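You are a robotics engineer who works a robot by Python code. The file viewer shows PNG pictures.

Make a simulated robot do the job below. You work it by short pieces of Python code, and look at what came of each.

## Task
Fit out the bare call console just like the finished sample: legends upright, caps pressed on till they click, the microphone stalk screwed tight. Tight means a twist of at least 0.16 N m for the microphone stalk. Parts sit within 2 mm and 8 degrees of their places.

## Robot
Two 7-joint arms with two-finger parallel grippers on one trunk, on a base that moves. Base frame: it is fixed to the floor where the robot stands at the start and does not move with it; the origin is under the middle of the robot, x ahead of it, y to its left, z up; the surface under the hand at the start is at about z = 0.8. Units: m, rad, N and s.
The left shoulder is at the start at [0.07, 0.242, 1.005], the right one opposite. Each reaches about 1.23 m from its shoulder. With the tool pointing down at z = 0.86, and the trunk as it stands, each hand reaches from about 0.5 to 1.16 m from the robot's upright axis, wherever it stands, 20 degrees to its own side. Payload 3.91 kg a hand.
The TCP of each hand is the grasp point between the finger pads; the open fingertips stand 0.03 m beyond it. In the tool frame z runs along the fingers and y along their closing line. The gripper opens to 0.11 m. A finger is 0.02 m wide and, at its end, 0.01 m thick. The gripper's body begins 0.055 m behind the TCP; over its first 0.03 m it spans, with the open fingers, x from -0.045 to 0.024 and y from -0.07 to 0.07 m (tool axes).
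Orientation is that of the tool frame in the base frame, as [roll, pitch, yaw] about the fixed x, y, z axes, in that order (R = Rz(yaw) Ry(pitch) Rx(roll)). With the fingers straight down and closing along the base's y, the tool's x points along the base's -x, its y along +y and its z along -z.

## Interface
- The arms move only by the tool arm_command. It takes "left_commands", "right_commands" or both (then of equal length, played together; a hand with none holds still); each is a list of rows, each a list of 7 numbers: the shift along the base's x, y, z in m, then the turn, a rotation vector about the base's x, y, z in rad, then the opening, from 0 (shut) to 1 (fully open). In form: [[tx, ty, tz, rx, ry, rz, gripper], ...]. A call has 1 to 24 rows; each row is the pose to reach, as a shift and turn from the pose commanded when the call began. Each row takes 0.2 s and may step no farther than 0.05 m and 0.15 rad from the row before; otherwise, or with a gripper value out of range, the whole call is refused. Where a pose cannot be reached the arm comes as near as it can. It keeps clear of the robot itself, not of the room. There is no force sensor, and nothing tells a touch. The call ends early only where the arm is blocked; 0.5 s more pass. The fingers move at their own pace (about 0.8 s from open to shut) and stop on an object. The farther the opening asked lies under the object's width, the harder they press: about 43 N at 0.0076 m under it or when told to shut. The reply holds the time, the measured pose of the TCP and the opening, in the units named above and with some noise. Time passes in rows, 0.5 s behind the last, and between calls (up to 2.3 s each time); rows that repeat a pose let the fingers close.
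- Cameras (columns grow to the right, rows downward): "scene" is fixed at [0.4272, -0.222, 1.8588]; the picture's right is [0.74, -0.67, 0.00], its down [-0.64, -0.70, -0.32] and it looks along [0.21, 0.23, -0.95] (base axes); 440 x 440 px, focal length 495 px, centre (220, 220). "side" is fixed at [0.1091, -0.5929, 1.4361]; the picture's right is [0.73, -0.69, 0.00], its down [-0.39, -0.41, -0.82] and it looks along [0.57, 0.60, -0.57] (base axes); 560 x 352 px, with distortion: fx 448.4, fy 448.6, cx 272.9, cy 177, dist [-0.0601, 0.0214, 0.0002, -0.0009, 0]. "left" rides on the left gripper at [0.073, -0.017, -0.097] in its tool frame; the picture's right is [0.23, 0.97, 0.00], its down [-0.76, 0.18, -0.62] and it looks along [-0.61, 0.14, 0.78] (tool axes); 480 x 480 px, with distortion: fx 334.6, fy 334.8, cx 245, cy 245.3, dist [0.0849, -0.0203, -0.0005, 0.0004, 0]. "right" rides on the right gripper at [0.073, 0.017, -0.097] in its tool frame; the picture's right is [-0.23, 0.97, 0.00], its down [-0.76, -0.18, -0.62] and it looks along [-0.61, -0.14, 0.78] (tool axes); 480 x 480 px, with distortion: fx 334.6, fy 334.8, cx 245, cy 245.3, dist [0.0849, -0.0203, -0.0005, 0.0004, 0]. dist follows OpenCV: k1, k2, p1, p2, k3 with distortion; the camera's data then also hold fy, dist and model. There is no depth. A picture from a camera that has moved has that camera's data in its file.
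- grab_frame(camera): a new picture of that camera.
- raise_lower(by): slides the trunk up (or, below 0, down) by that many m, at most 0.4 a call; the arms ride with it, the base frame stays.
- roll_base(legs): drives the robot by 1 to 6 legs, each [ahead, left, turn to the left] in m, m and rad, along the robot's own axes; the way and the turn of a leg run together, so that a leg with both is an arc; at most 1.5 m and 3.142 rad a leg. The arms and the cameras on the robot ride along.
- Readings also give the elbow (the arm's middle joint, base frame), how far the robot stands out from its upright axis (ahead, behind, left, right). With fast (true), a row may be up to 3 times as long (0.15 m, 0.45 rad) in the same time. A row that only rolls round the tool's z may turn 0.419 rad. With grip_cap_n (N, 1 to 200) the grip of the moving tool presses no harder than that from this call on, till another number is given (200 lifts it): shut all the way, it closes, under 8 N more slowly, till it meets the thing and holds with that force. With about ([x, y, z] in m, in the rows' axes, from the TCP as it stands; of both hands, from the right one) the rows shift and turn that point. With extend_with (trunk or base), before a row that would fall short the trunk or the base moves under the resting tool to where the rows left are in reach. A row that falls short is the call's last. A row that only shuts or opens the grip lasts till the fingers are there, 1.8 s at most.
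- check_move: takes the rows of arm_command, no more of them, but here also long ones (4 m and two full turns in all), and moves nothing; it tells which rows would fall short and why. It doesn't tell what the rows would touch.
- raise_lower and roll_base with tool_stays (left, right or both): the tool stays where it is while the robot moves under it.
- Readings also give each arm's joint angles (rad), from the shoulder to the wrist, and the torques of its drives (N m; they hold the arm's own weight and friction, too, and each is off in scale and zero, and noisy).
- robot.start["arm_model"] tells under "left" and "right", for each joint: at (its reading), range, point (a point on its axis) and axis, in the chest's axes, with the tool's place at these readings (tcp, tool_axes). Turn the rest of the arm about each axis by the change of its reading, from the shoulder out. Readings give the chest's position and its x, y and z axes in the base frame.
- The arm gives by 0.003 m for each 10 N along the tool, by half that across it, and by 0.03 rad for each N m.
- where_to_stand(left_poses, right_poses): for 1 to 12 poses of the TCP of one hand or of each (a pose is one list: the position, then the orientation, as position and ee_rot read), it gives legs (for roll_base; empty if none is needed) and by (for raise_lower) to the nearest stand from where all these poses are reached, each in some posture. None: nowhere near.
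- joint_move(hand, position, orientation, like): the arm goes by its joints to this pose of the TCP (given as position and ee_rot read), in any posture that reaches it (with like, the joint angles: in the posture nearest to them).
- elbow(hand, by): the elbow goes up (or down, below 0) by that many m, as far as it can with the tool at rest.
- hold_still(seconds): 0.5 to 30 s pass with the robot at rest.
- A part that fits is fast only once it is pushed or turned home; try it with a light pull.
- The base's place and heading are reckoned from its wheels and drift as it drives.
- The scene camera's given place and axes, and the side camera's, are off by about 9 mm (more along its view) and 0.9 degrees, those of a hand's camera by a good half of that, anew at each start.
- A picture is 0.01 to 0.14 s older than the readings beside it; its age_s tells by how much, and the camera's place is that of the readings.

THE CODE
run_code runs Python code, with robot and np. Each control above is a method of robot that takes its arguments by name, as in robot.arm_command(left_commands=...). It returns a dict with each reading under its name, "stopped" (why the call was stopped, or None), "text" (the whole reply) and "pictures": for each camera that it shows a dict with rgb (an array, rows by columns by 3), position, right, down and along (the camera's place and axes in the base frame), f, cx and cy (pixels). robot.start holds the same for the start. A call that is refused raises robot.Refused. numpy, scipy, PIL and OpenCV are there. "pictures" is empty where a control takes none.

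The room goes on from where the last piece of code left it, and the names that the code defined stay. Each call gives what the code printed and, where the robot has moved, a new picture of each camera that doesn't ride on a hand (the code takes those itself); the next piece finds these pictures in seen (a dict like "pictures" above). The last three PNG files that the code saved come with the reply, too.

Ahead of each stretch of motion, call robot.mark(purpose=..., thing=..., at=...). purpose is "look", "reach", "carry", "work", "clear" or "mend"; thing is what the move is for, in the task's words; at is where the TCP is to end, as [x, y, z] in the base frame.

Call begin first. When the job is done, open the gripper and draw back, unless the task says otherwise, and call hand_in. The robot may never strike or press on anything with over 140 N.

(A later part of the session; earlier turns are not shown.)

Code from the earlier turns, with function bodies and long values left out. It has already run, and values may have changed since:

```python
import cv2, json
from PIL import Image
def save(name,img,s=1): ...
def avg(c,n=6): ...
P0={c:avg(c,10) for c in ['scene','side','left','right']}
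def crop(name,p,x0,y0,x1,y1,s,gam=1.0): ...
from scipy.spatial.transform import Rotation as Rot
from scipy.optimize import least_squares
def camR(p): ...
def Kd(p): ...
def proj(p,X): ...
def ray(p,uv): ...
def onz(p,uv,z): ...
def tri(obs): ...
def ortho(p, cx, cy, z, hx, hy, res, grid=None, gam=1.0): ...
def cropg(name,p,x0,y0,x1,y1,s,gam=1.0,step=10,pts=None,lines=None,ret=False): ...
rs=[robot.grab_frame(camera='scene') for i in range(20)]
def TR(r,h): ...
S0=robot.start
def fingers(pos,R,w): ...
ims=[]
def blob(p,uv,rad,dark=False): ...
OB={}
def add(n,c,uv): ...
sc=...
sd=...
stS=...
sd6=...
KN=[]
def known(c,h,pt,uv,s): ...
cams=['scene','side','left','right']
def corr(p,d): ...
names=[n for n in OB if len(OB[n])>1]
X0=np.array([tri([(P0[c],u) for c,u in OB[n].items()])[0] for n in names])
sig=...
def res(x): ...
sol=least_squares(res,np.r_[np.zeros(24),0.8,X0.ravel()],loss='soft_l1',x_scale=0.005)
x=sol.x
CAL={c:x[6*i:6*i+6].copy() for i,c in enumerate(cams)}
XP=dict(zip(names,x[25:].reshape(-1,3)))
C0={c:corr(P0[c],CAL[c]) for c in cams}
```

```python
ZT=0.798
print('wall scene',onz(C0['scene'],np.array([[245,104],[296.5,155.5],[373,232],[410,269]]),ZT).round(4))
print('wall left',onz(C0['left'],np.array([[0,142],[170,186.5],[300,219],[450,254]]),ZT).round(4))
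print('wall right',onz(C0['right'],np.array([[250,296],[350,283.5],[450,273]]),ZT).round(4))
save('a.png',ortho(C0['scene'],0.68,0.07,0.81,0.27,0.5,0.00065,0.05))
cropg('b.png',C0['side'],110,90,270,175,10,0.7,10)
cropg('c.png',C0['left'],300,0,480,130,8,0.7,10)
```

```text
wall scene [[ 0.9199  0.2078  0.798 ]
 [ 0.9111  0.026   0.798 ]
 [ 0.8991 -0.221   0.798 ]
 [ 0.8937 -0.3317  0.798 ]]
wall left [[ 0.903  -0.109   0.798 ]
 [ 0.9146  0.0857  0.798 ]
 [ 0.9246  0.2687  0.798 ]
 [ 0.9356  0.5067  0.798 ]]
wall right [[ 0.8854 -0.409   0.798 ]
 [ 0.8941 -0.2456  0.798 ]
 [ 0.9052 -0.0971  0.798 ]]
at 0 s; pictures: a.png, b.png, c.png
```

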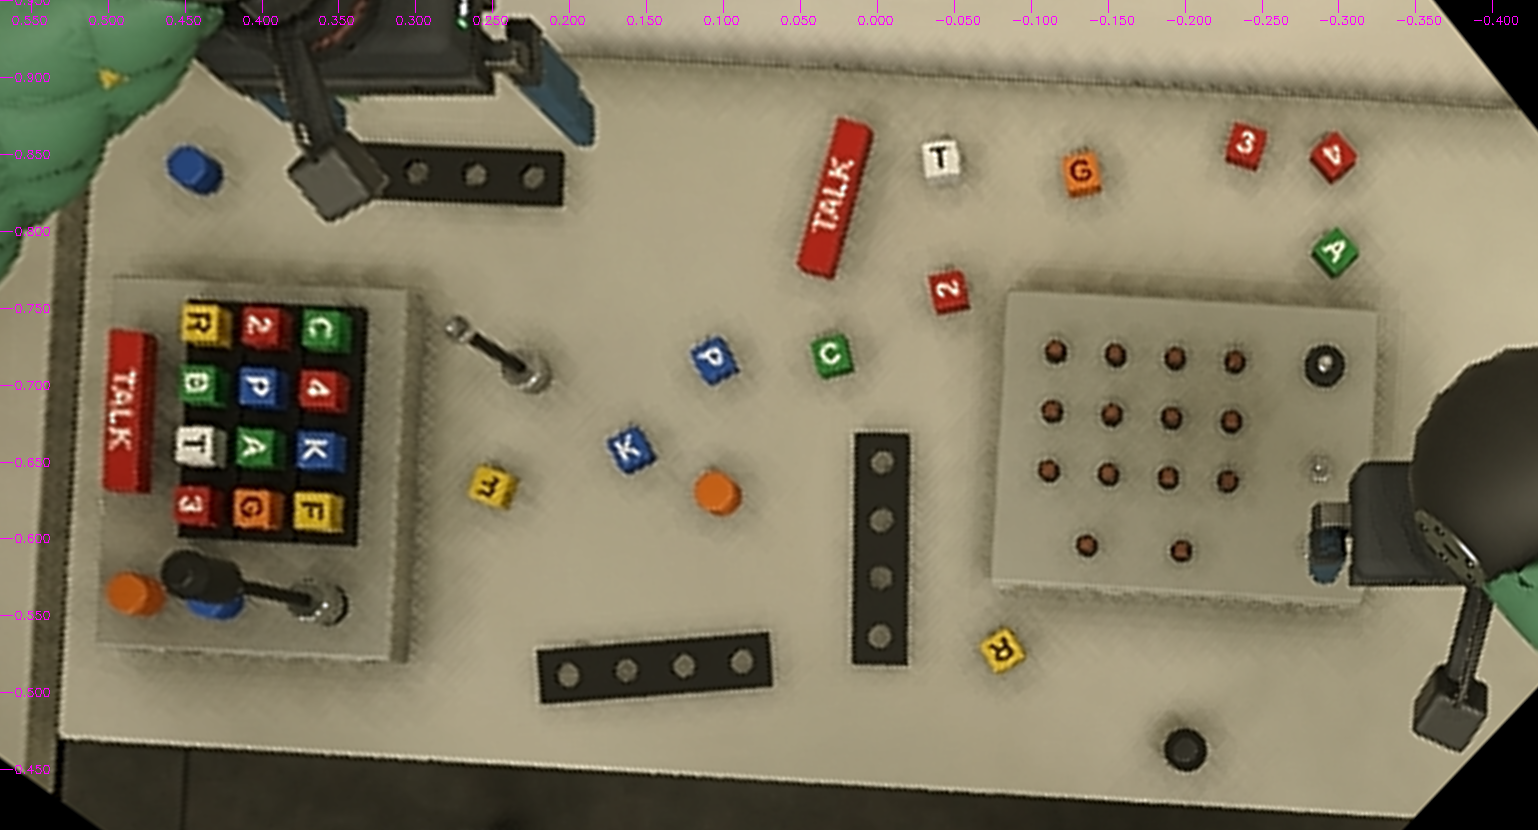

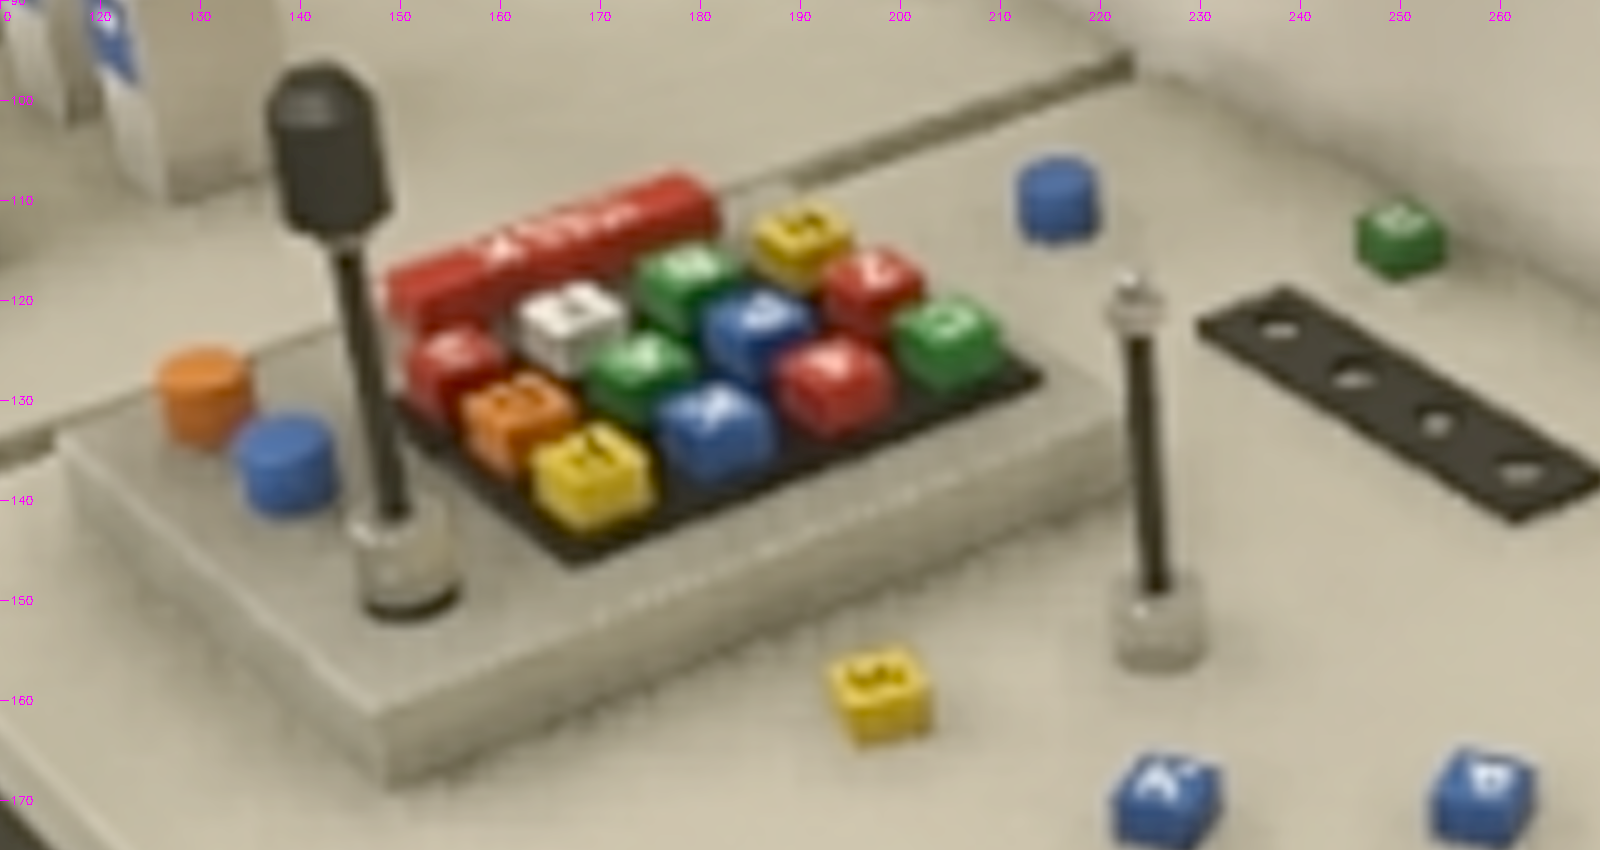

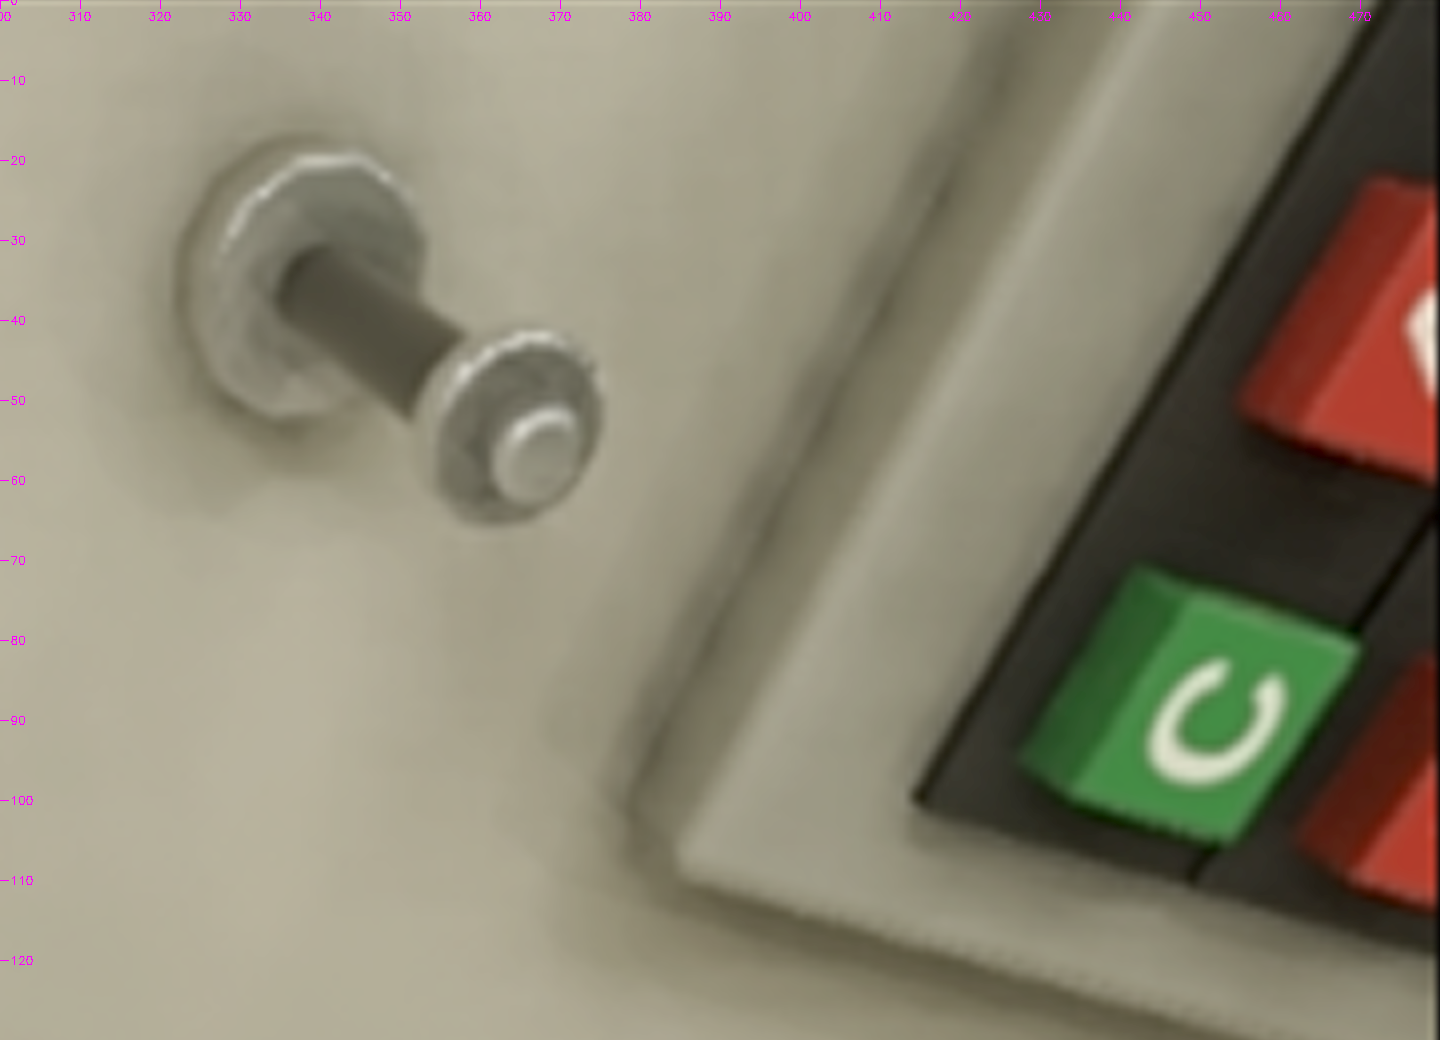

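```python
AM=S0['arm_model']
RD=np.diag([-1.,1,-1])
def Rz(a): return Rot.from_rotvec([0,0,a]).as_matrix()
def Ry(a): return Rot.from_rotvec([0,a,0]).as_matrix()
def Rx(a): return Rot.from_rotvec([a,0,0]).as_matrix()
D=np.deg2rad
def RT(psi,tilt=0): return Rz(D(psi))@Ry(-D(tilt))@RD   # tilt>0: fingers point forward, body leans back to the camera side
CH=[np.array(S0['chest position']),np.array(S0['chest axes']).T]
def fk(h,q):
    m=AM[h]; R=np.eye(3); t=np.zeros(3); pts=[]; ax=[]
    for i in range(7):
        p=np.array(m['point'][i]); a=np.array(m['axis'][i]); a=a/np.linalg.norm(a)
        pts.append(R@p+t); ax.append(R@a)
        Ri=Rot.from_rotvec(a*(q[i]-m['at'][i])).as_matrix(); t=t+R@(p-Ri@p); R=R@Ri
    tcp=R@np.array(m['tcp'])+t; Rt=R@np.array(m['tool_axes']).T
    c,A=CH
    return c+A@tcp,A@Rt,c+np.array(pts)@A.T,np.array(ax)@A.T
def ik(h,pos,R,q0,ez=None):
    rg=np.array(AM[h]['range'])
    def f(q):
        p,Rt,pts,_=fk(h,q)
        r=[(p-pos)*100,Rot.from_matrix(Rt@R.T).as_rotvec()*30,(q-q0)*0.05]
        if ez is not None: r.append([(pts[3,2]-ez)*10])
        return np.concatenate(r)
    s=least_squares(f,np.clip(q0,rg[:,0]+1e-3,rg[:,1]-1e-3),bounds=(rg[:,0],rg[:,1]))
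    return s.x,np.abs(s.fun[:6]).max()
for h in ['left','right']:
    p,R,pts,_=fk(h,S0[h+'_joint angles']); print(h,p.round(4),S0[h+'_position'],pts[3].round(4),S0[h+'_elbow'])
qL=np.array(S0['left_joint angles']); qR=np.array(S0['right_joint angles'])
for nm,h,pos,psi,tl in [('s1','right',(.595,0,.83),0,0),('s1place','right',(.712,-.175,.86),87,0),('s3','left',(.842,.285,.83),87,0),('s2','left',(.517,.148,.83),94,0),('pl','left',(.637,-.17,.86),87,0),('B','left',(.89,.355,.83),0,20),('kb','left',(.841,.447,.83),0,0),('ko','left',(.59,-.283,.86),0,0),('foam','right',(.463,-.2,.83),0,0)]:
    for ez in [None,1.25]:
        q,e=ik(h,np.array(pos),RT(psi,tl),qL if h=='left' else qR,ez); print(nm,q.round(2),round(e,3),fk(h,q)[2][3].round(3))
for n,obs in {'sample foam top':[('scene',(70.5,124.3)),('side',(141.8,100))],'sample F top':[('scene',(106.3,136.3)),('side',(169,135.5))],'sample C top':[('scene',(146.3,107)),('side',(204.7,122.5)),('left',(452,90.5))],'sample ko top':[('scene',(57,117)),('side',(130.3,127.5))],'sample corner':[('scene',(169.3,115.5)),('left',(385,108))],'sample strip corner':[('scene',(158,111)),('side',(214.5,127.5)),('left',(414.5,100))],'con corner':[('scene',(364.5,313)),('side',(413.5,245.5)),('right',(290,229))]}.items():
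    print(n,tri([(C0[c],np.array(u)) for c,u in obs]))
```

```text
left [0.7491 0.1472 1.1094] [0.7589, 0.1482, 1.1011] [0.5203 0.5348 1.0787] [0.5198, 0.5352, 1.0765]
right [ 0.539  -0.334   1.0909] [0.5479, -0.3351, 1.0844] [ 0.1583 -0.6533  1.3488] [0.1585, -0.6514, 1.351]
s1 [-1.15  2.57  1.16  2.16  1.77 -1.18  1.48] 2.879 [ 0.508 -0.509  1.184]
s1 [-1.15  2.57  1.16  2.16  1.77 -1.18  1.48] 2.878 [ 0.508 -0.509  1.184]
s1place [-0.88  2.54  0.76  1.95  2.01 -1.07 -0.52] 0.0 [ 0.442 -0.53   1.277]
s1place [-0.94  2.49  0.84  1.95  1.95 -1.13 -0.49] 0.0 [ 0.446 -0.549  1.25 ]
s3 [ 1.39  0.81 -1.29  1.62 -1.69  1.73 -0.84] 0.0 [0.466 0.607 0.945]
s3 [ 2.19  0.58 -2.52  1.62 -1.01  1.05 -0.99] 0.0 [0.465 0.521 1.25 ]
s2 [ 1.36  0.88 -1.3   2.38 -1.59  1.74 -0.02] 0.0 [0.437 0.635 0.935]
s2 [ 2.25  0.73 -2.29  2.38 -1.37  1.08 -0.08] 0.0 [0.415 0.581 1.25 ]
pl [ 1.43  0.21 -1.33  1.81 -1.66  1.8  -0.05] 0.0 [0.603 0.317 0.938]
pl [ 2.07  0.13 -2.02  1.81 -1.13  1.13 -0.16] 0.0 [0.552 0.281 1.25 ]
B [ 1.41  0.92 -1.34  1.64 -1.89  1.42 -2.43] 0.0 [0.424 0.65  0.957]
B [ 2.22  0.68 -2.57  1.64 -1.32  0.77 -2.41] 0.005 [0.435 0.566 1.241]
kb [ 1.42  0.98 -1.33  1.54 -1.66  1.69 -2.6 ] 0.0 [0.397 0.672 0.966]
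kb [ 2.21  0.77 -2.57  1.54 -1.06  1.12 -2.72] 0.013 [0.41  0.605 1.22 ]
ko [ 1.48  0.01 -1.4   1.71 -1.64  1.75 -1.46] 0.0 [0.61  0.21  0.963]
ko [ 2.07 -0.06 -1.97  1.71 -1.08  1.12 -1.59] 0.0 [0.549 0.174 1.25 ]
foam [-0.61  2.48  0.52  2.51  1.82 -0.85  1.36] 0.0 [ 0.347 -0.563  1.345]
foam [-0.79  2.29  0.75  2.51  1.73 -1.08  1.42] 0.0 [ 0.358 -0.632  1.25 ]
sample foam top (array([0.55316562, 0.34535634, 0.97051747]), [array([ 0., -0.]), array([-0., -0.])])
sample F top (array([0.61024456, 0.34323257, 0.848782  ]), [array([ 0.1, -0. ]), array([-0.1, -0. ])])
sample C top (array([0.72640736, 0.3414821 , 0.84495398]), [array([-0.2, -0.3]), array([0.1, 0. ]), array([-0.5, -0.5])])
sample ko top (array([0.55991232, 0.46202035, 0.84499506]), [array([ 0.1, -0. ]), array([-0.1, -0. ])])
sample corner (array([0.76004058, 0.30343767, 0.81347639]), [array([-0.1, -0.1]), array([-0.4,  0. ])])
sample strip corner (array([0.74349588, 0.32108496, 0.83061843]), [array([0.2, 0.1]), array([-0.,  0.]), array([0.5, 0. ])])
con corner (array([ 0.74225826, -0.32388351,  0.82560831]), [array([ 0.1, -0. ]), array([-0.3,  0. ]), array([-0.2,  0.2])])
at 0 s; pictures: none, as the robot has not moved
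```

```python
qh,e=ik('left',np.array([.595,0,.91])+[-.0095,-.001,.008],RT(0.5),qL,1.22); print(qh.round(3),e)
for s in np.linspace(0,1,9):
    p,R,pts,_=fk('left',qL+(qh-qL)*s); print(p.round(3),R[:,2].round(2),pts[3].round(3))
for nm,pos,psi,tl in [('4a',(.84,-.297,.83),45,15),('4b',(.84,-.297,.83),-45,15),('3',(.85,-.24,.83),-13,15),('foam',(.463,-.2,.84),0,0),('foam90',(.463,-.2,.84),90,0),('stalk',(.707,-.289,.93),0,0),('stalk',(.707,-.289,.93),180,0),('B',(.89,.355,.83),-30,25),('s2',(.517,.148,.83),94,0),('kb',(.841,.447,.83),0,0),('R',(.528,-.08,.83),35,0)]:
    q,e=ik('left',np.array(pos),RT(psi,tl),qh,1.2); print(nm,q.round(2),round(e,3),fk('left',q)[2][3].round(3))
p0=np.array(S0['left_position'])
rows=[list(np.array(t)-p0)+[0,0,0,1] for t in [(.595,0,.91),(.463,-.1,.9),(.463,-.2,.84),(.463,-.2,.9),(.82,-.2,.9),(.84,-.297,.83)]]
print(robot.check_move(left_commands=rows)['text'])
```

```text
[ 2.051  0.522 -1.879  2.11  -1.236  1.32  -1.652] 7.371069007389153e-05
[0.749 0.147 1.109] [ 0.01 -0.   -1.  ] [0.52  0.535 1.079]
[0.734 0.111 1.092] [ 0.03  0.   -1.  ] [0.522 0.527 1.096]
[0.717 0.08  1.072] [ 0.05  0.   -1.  ] [0.523 0.52  1.114]
[0.698 0.053 1.05 ] [ 0.06  0.   -1.  ] [0.522 0.513 1.131]
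[0.677 0.031 1.025] [ 0.06 -0.   -1.  ] [0.521 0.506 1.149]
[0.655 0.015 0.999] [ 0.05 -0.   -1.  ] [0.519 0.5   1.167]
[0.632 0.005 0.972] [ 0.04 -0.   -1.  ] [0.516 0.493 1.184]
[ 0.609 -0.001  0.945] [ 0.02 -0.   -1.  ] [0.512 0.487 1.202]
[ 0.586 -0.001  0.918] [-0.  0. -1.] [0.507 0.481 1.22 ]
4a [ 2.01 -0.31 -2.31  1.07 -0.97  1.2  -1.24] 0.0 [0.538 0.048 1.2  ]
4b [ 1.99 -0.14 -2.19  1.24 -1.    0.89 -2.78] 0.0 [0.565 0.135 1.2  ]
3 [ 1.98 -0.07 -2.16  1.31 -1.21  0.99 -2.13] 0.0 [0.572 0.175 1.2  ]
foam [ 1.96  0.09 -1.83  2.08 -1.32  1.21 -1.25] 0.0 [0.576 0.257 1.2  ]
foam90 [ 1.96  0.09 -1.83  2.08 -1.32  1.21  0.32] 0.0 [0.576 0.257 1.2  ]
stalk [ 1.96 -0.04 -1.83  1.42 -1.14  1.38 -1.78] 0.0 [0.573 0.187 1.2  ]
stalk [ 1.96 -0.04 -1.83  1.42 -1.14  1.38  1.36] 0.0 [0.573 0.187 1.2  ]
B [ 2.05  0.87 -2.27  1.64 -1.35  0.81 -3.  ] 0.339 [0.409 0.638 1.153]
s2 [ 2.13  0.79 -2.15  2.38 -1.41  1.19 -0.06] 0.0 [0.422 0.605 1.2  ]
kb [ 2.17  0.81 -2.48  1.54 -1.12  1.17 -2.69] 0.0 [0.407 0.619 1.2  ]
R [ 1.98  0.33 -1.93  2.15 -1.35  1.19 -0.82] 0.0 [0.555 0.386 1.2  ]
every row is in reach
at 0 s; pictures: scene, side
```

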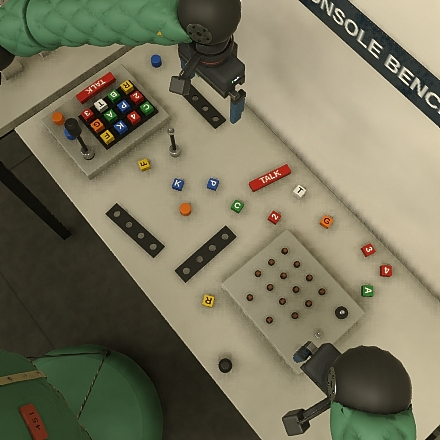

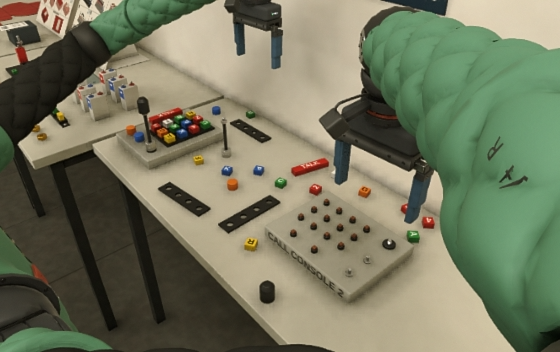

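```python
LOG=[]
def eul(R): return Rot.from_matrix(R).as_euler('xyz').tolist()
CMD={'left':[np.array([.595,0,.92]),RT(0.5),1.0],'right':[np.array(S0['right_position']),RD.copy(),1.0]}
robot.mark(purpose='reach',thing='first black key strip',at=[.595,0,.92])
r=robot.joint_move(hand='left',position=[.595,0,.92],orientation=eul(RT(0.5)),like=qh.tolist())
print(r['text']); LOG.append(r)
V={}
V['s1a']=avg('left',4); V['s1a']['r']=r; V['s1a']['cmd']=[np.copy(a) for a in CMD['left']]
p=V['s1a']; print({k:v for k,v in p.items() if k in('position','right','down','along')})
pos,R=TR(r,'left'); print('vs reading',(p['position']-pos)@R, (R.T@camR(p)).round(4))
pos,R=CMD['left'][:2]; print('vs cmd',(p['position']-pos)@R, (R.T@camR(p)).round(4))
save('a.png',p['rgb'],2)
```

```text
t: 2.5
left_position: [0.595, -0.0005, 0.9213]
left_ee_rot: [-3.141, 0.001, -3.133]
left_grip_width: 0.11
left_joint angles: [2.012, 0.539, -1.822, 2.107, -1.26, 1.367, -1.646]
left_joint torques: [47.09, -4.62, 15.4, -4.43, 0.33, -0.61, -0.73]
left_elbow: [0.5111, 0.4894, 1.2046]
right_position: [0.5481, -0.335, 1.0844]
right_ee_rot: [3.14, -0.001, 3.14]
right_grip_width: 0.1099
right_joint angles: [-0.159, 2.253, 0.469, 2.173, 2.262, -1.381, 0.757]
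right_joint torques: [20.7, 34.48, 9.83, -10.07, 0.15, -0.24, -0.23]
right_elbow: [0.1585, -0.6535, 1.3498]
trunk travel left (down, up): [-0.45, 0.49]
robot x, y, heading: [0.002, 0.0026, 0.004]
stands out: [0.643, 0.27, 0.572, 0.754]
chest position: [0.0075, -0.0021, 1.0034]
chest axes: [[1.0, 0.0, -0.0075], [0.0, 1.0, 0.0019], [0.0075, -0.0019, 1.0]]
{'position': array([ 0.5229, -0.0172,  1.0177]), 'right': array([-0.2348,  0.9721, -0.0031]), 'down': array([0.7582, 0.185 , 0.6252]), 'along': array([ 0.6084,  0.1445, -0.7804])}
vs reading [ 0.0721444  -0.01613703 -0.09646265] [[ 0.2264 -0.7603 -0.6088]
 [ 0.974   0.1782  0.1397]
 [ 0.0022 -0.6246  0.7809]]
vs cmd [ 0.07224735 -0.01657016 -0.0977    ] [[ 0.2263 -0.7597 -0.6096]
 [ 0.9741  0.1784  0.1392]
 [ 0.003  -0.6253  0.7804]]
at 3 s; pictures: scene, side, a.png
```

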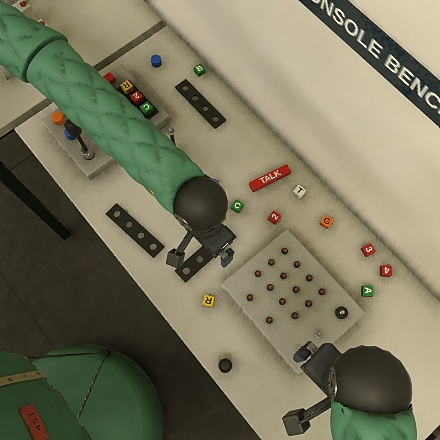

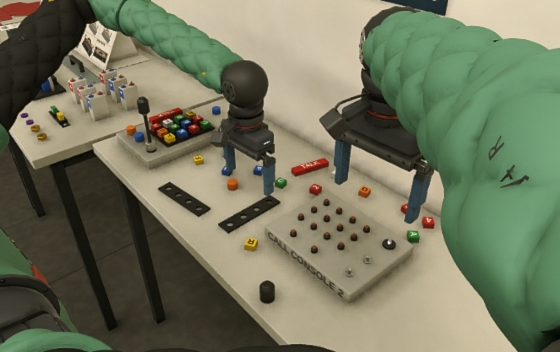

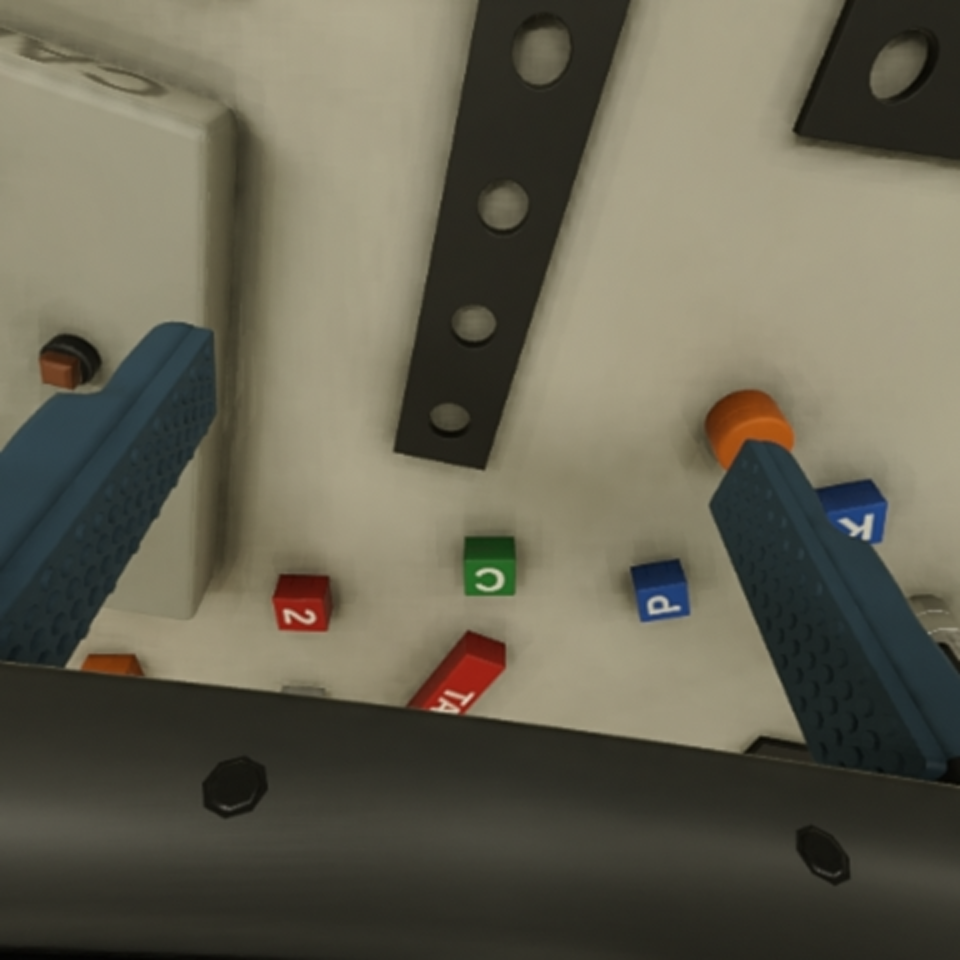

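```python
P1={c:avg(c,8) for c in ['scene','side','right']}
print(P1['right']['position'],P0['right']['position'],P1['right']['along'],P0['right']['along'],P1['right']['right'],P0['right']['right'])
print(P1['scene']['position'],P1['side']['position'])
q=robot.check_move(left_commands=[[0,0,-0.01,0,0,0,1]]); print(q.keys()); print(q['text'])
a=P1['right']['rgb'].astype(np.float32).mean(2)[20:130,260:470]; b=P0['right']['rgb'].astype(np.float32).mean(2)[20:130,260:470]
w=np.eye(2,3,dtype=np.float32); print(cv2.findTransformECC(b,a,w,cv2.MOTION_TRANSLATION,(3,100,1e-6)))
p=corr(V['s1a'],CAL['left'])
cropg('a.png',p,0,0,480,360,3,0.7,20,pts=proj(p,np.array([XP[n] for n in ['s1h0','s1h1','s1h2','s1h3','s2h3','C','P','2','ko','K','st20']])))
cropg('b.png',P1['scene'],140,45,240,135,12,0.8,10)
```

```text
[ 0.4733 -0.3184  1.1834] [ 0.473  -0.3183  1.1833] [ 0.606  -0.1387 -0.7833] [ 0.6067 -0.1395 -0.7826] [0.227  0.9739 0.0031] [0.227  0.9739 0.0024]
[ 0.4272 -0.222   1.8588] [ 0.1091 -0.5929  1.4361]
dict_keys(['stopped', 'text', 'every row is in reach', 'pictures'])
every row is in reach
(0.9889976560910844, array([[ 1.        ,  0.        , -0.3027494 ],
       [ 0.        ,  1.        ,  0.03811697]], dtype=float32))
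at 3 s; pictures: scene, side, a.png, b.png
```

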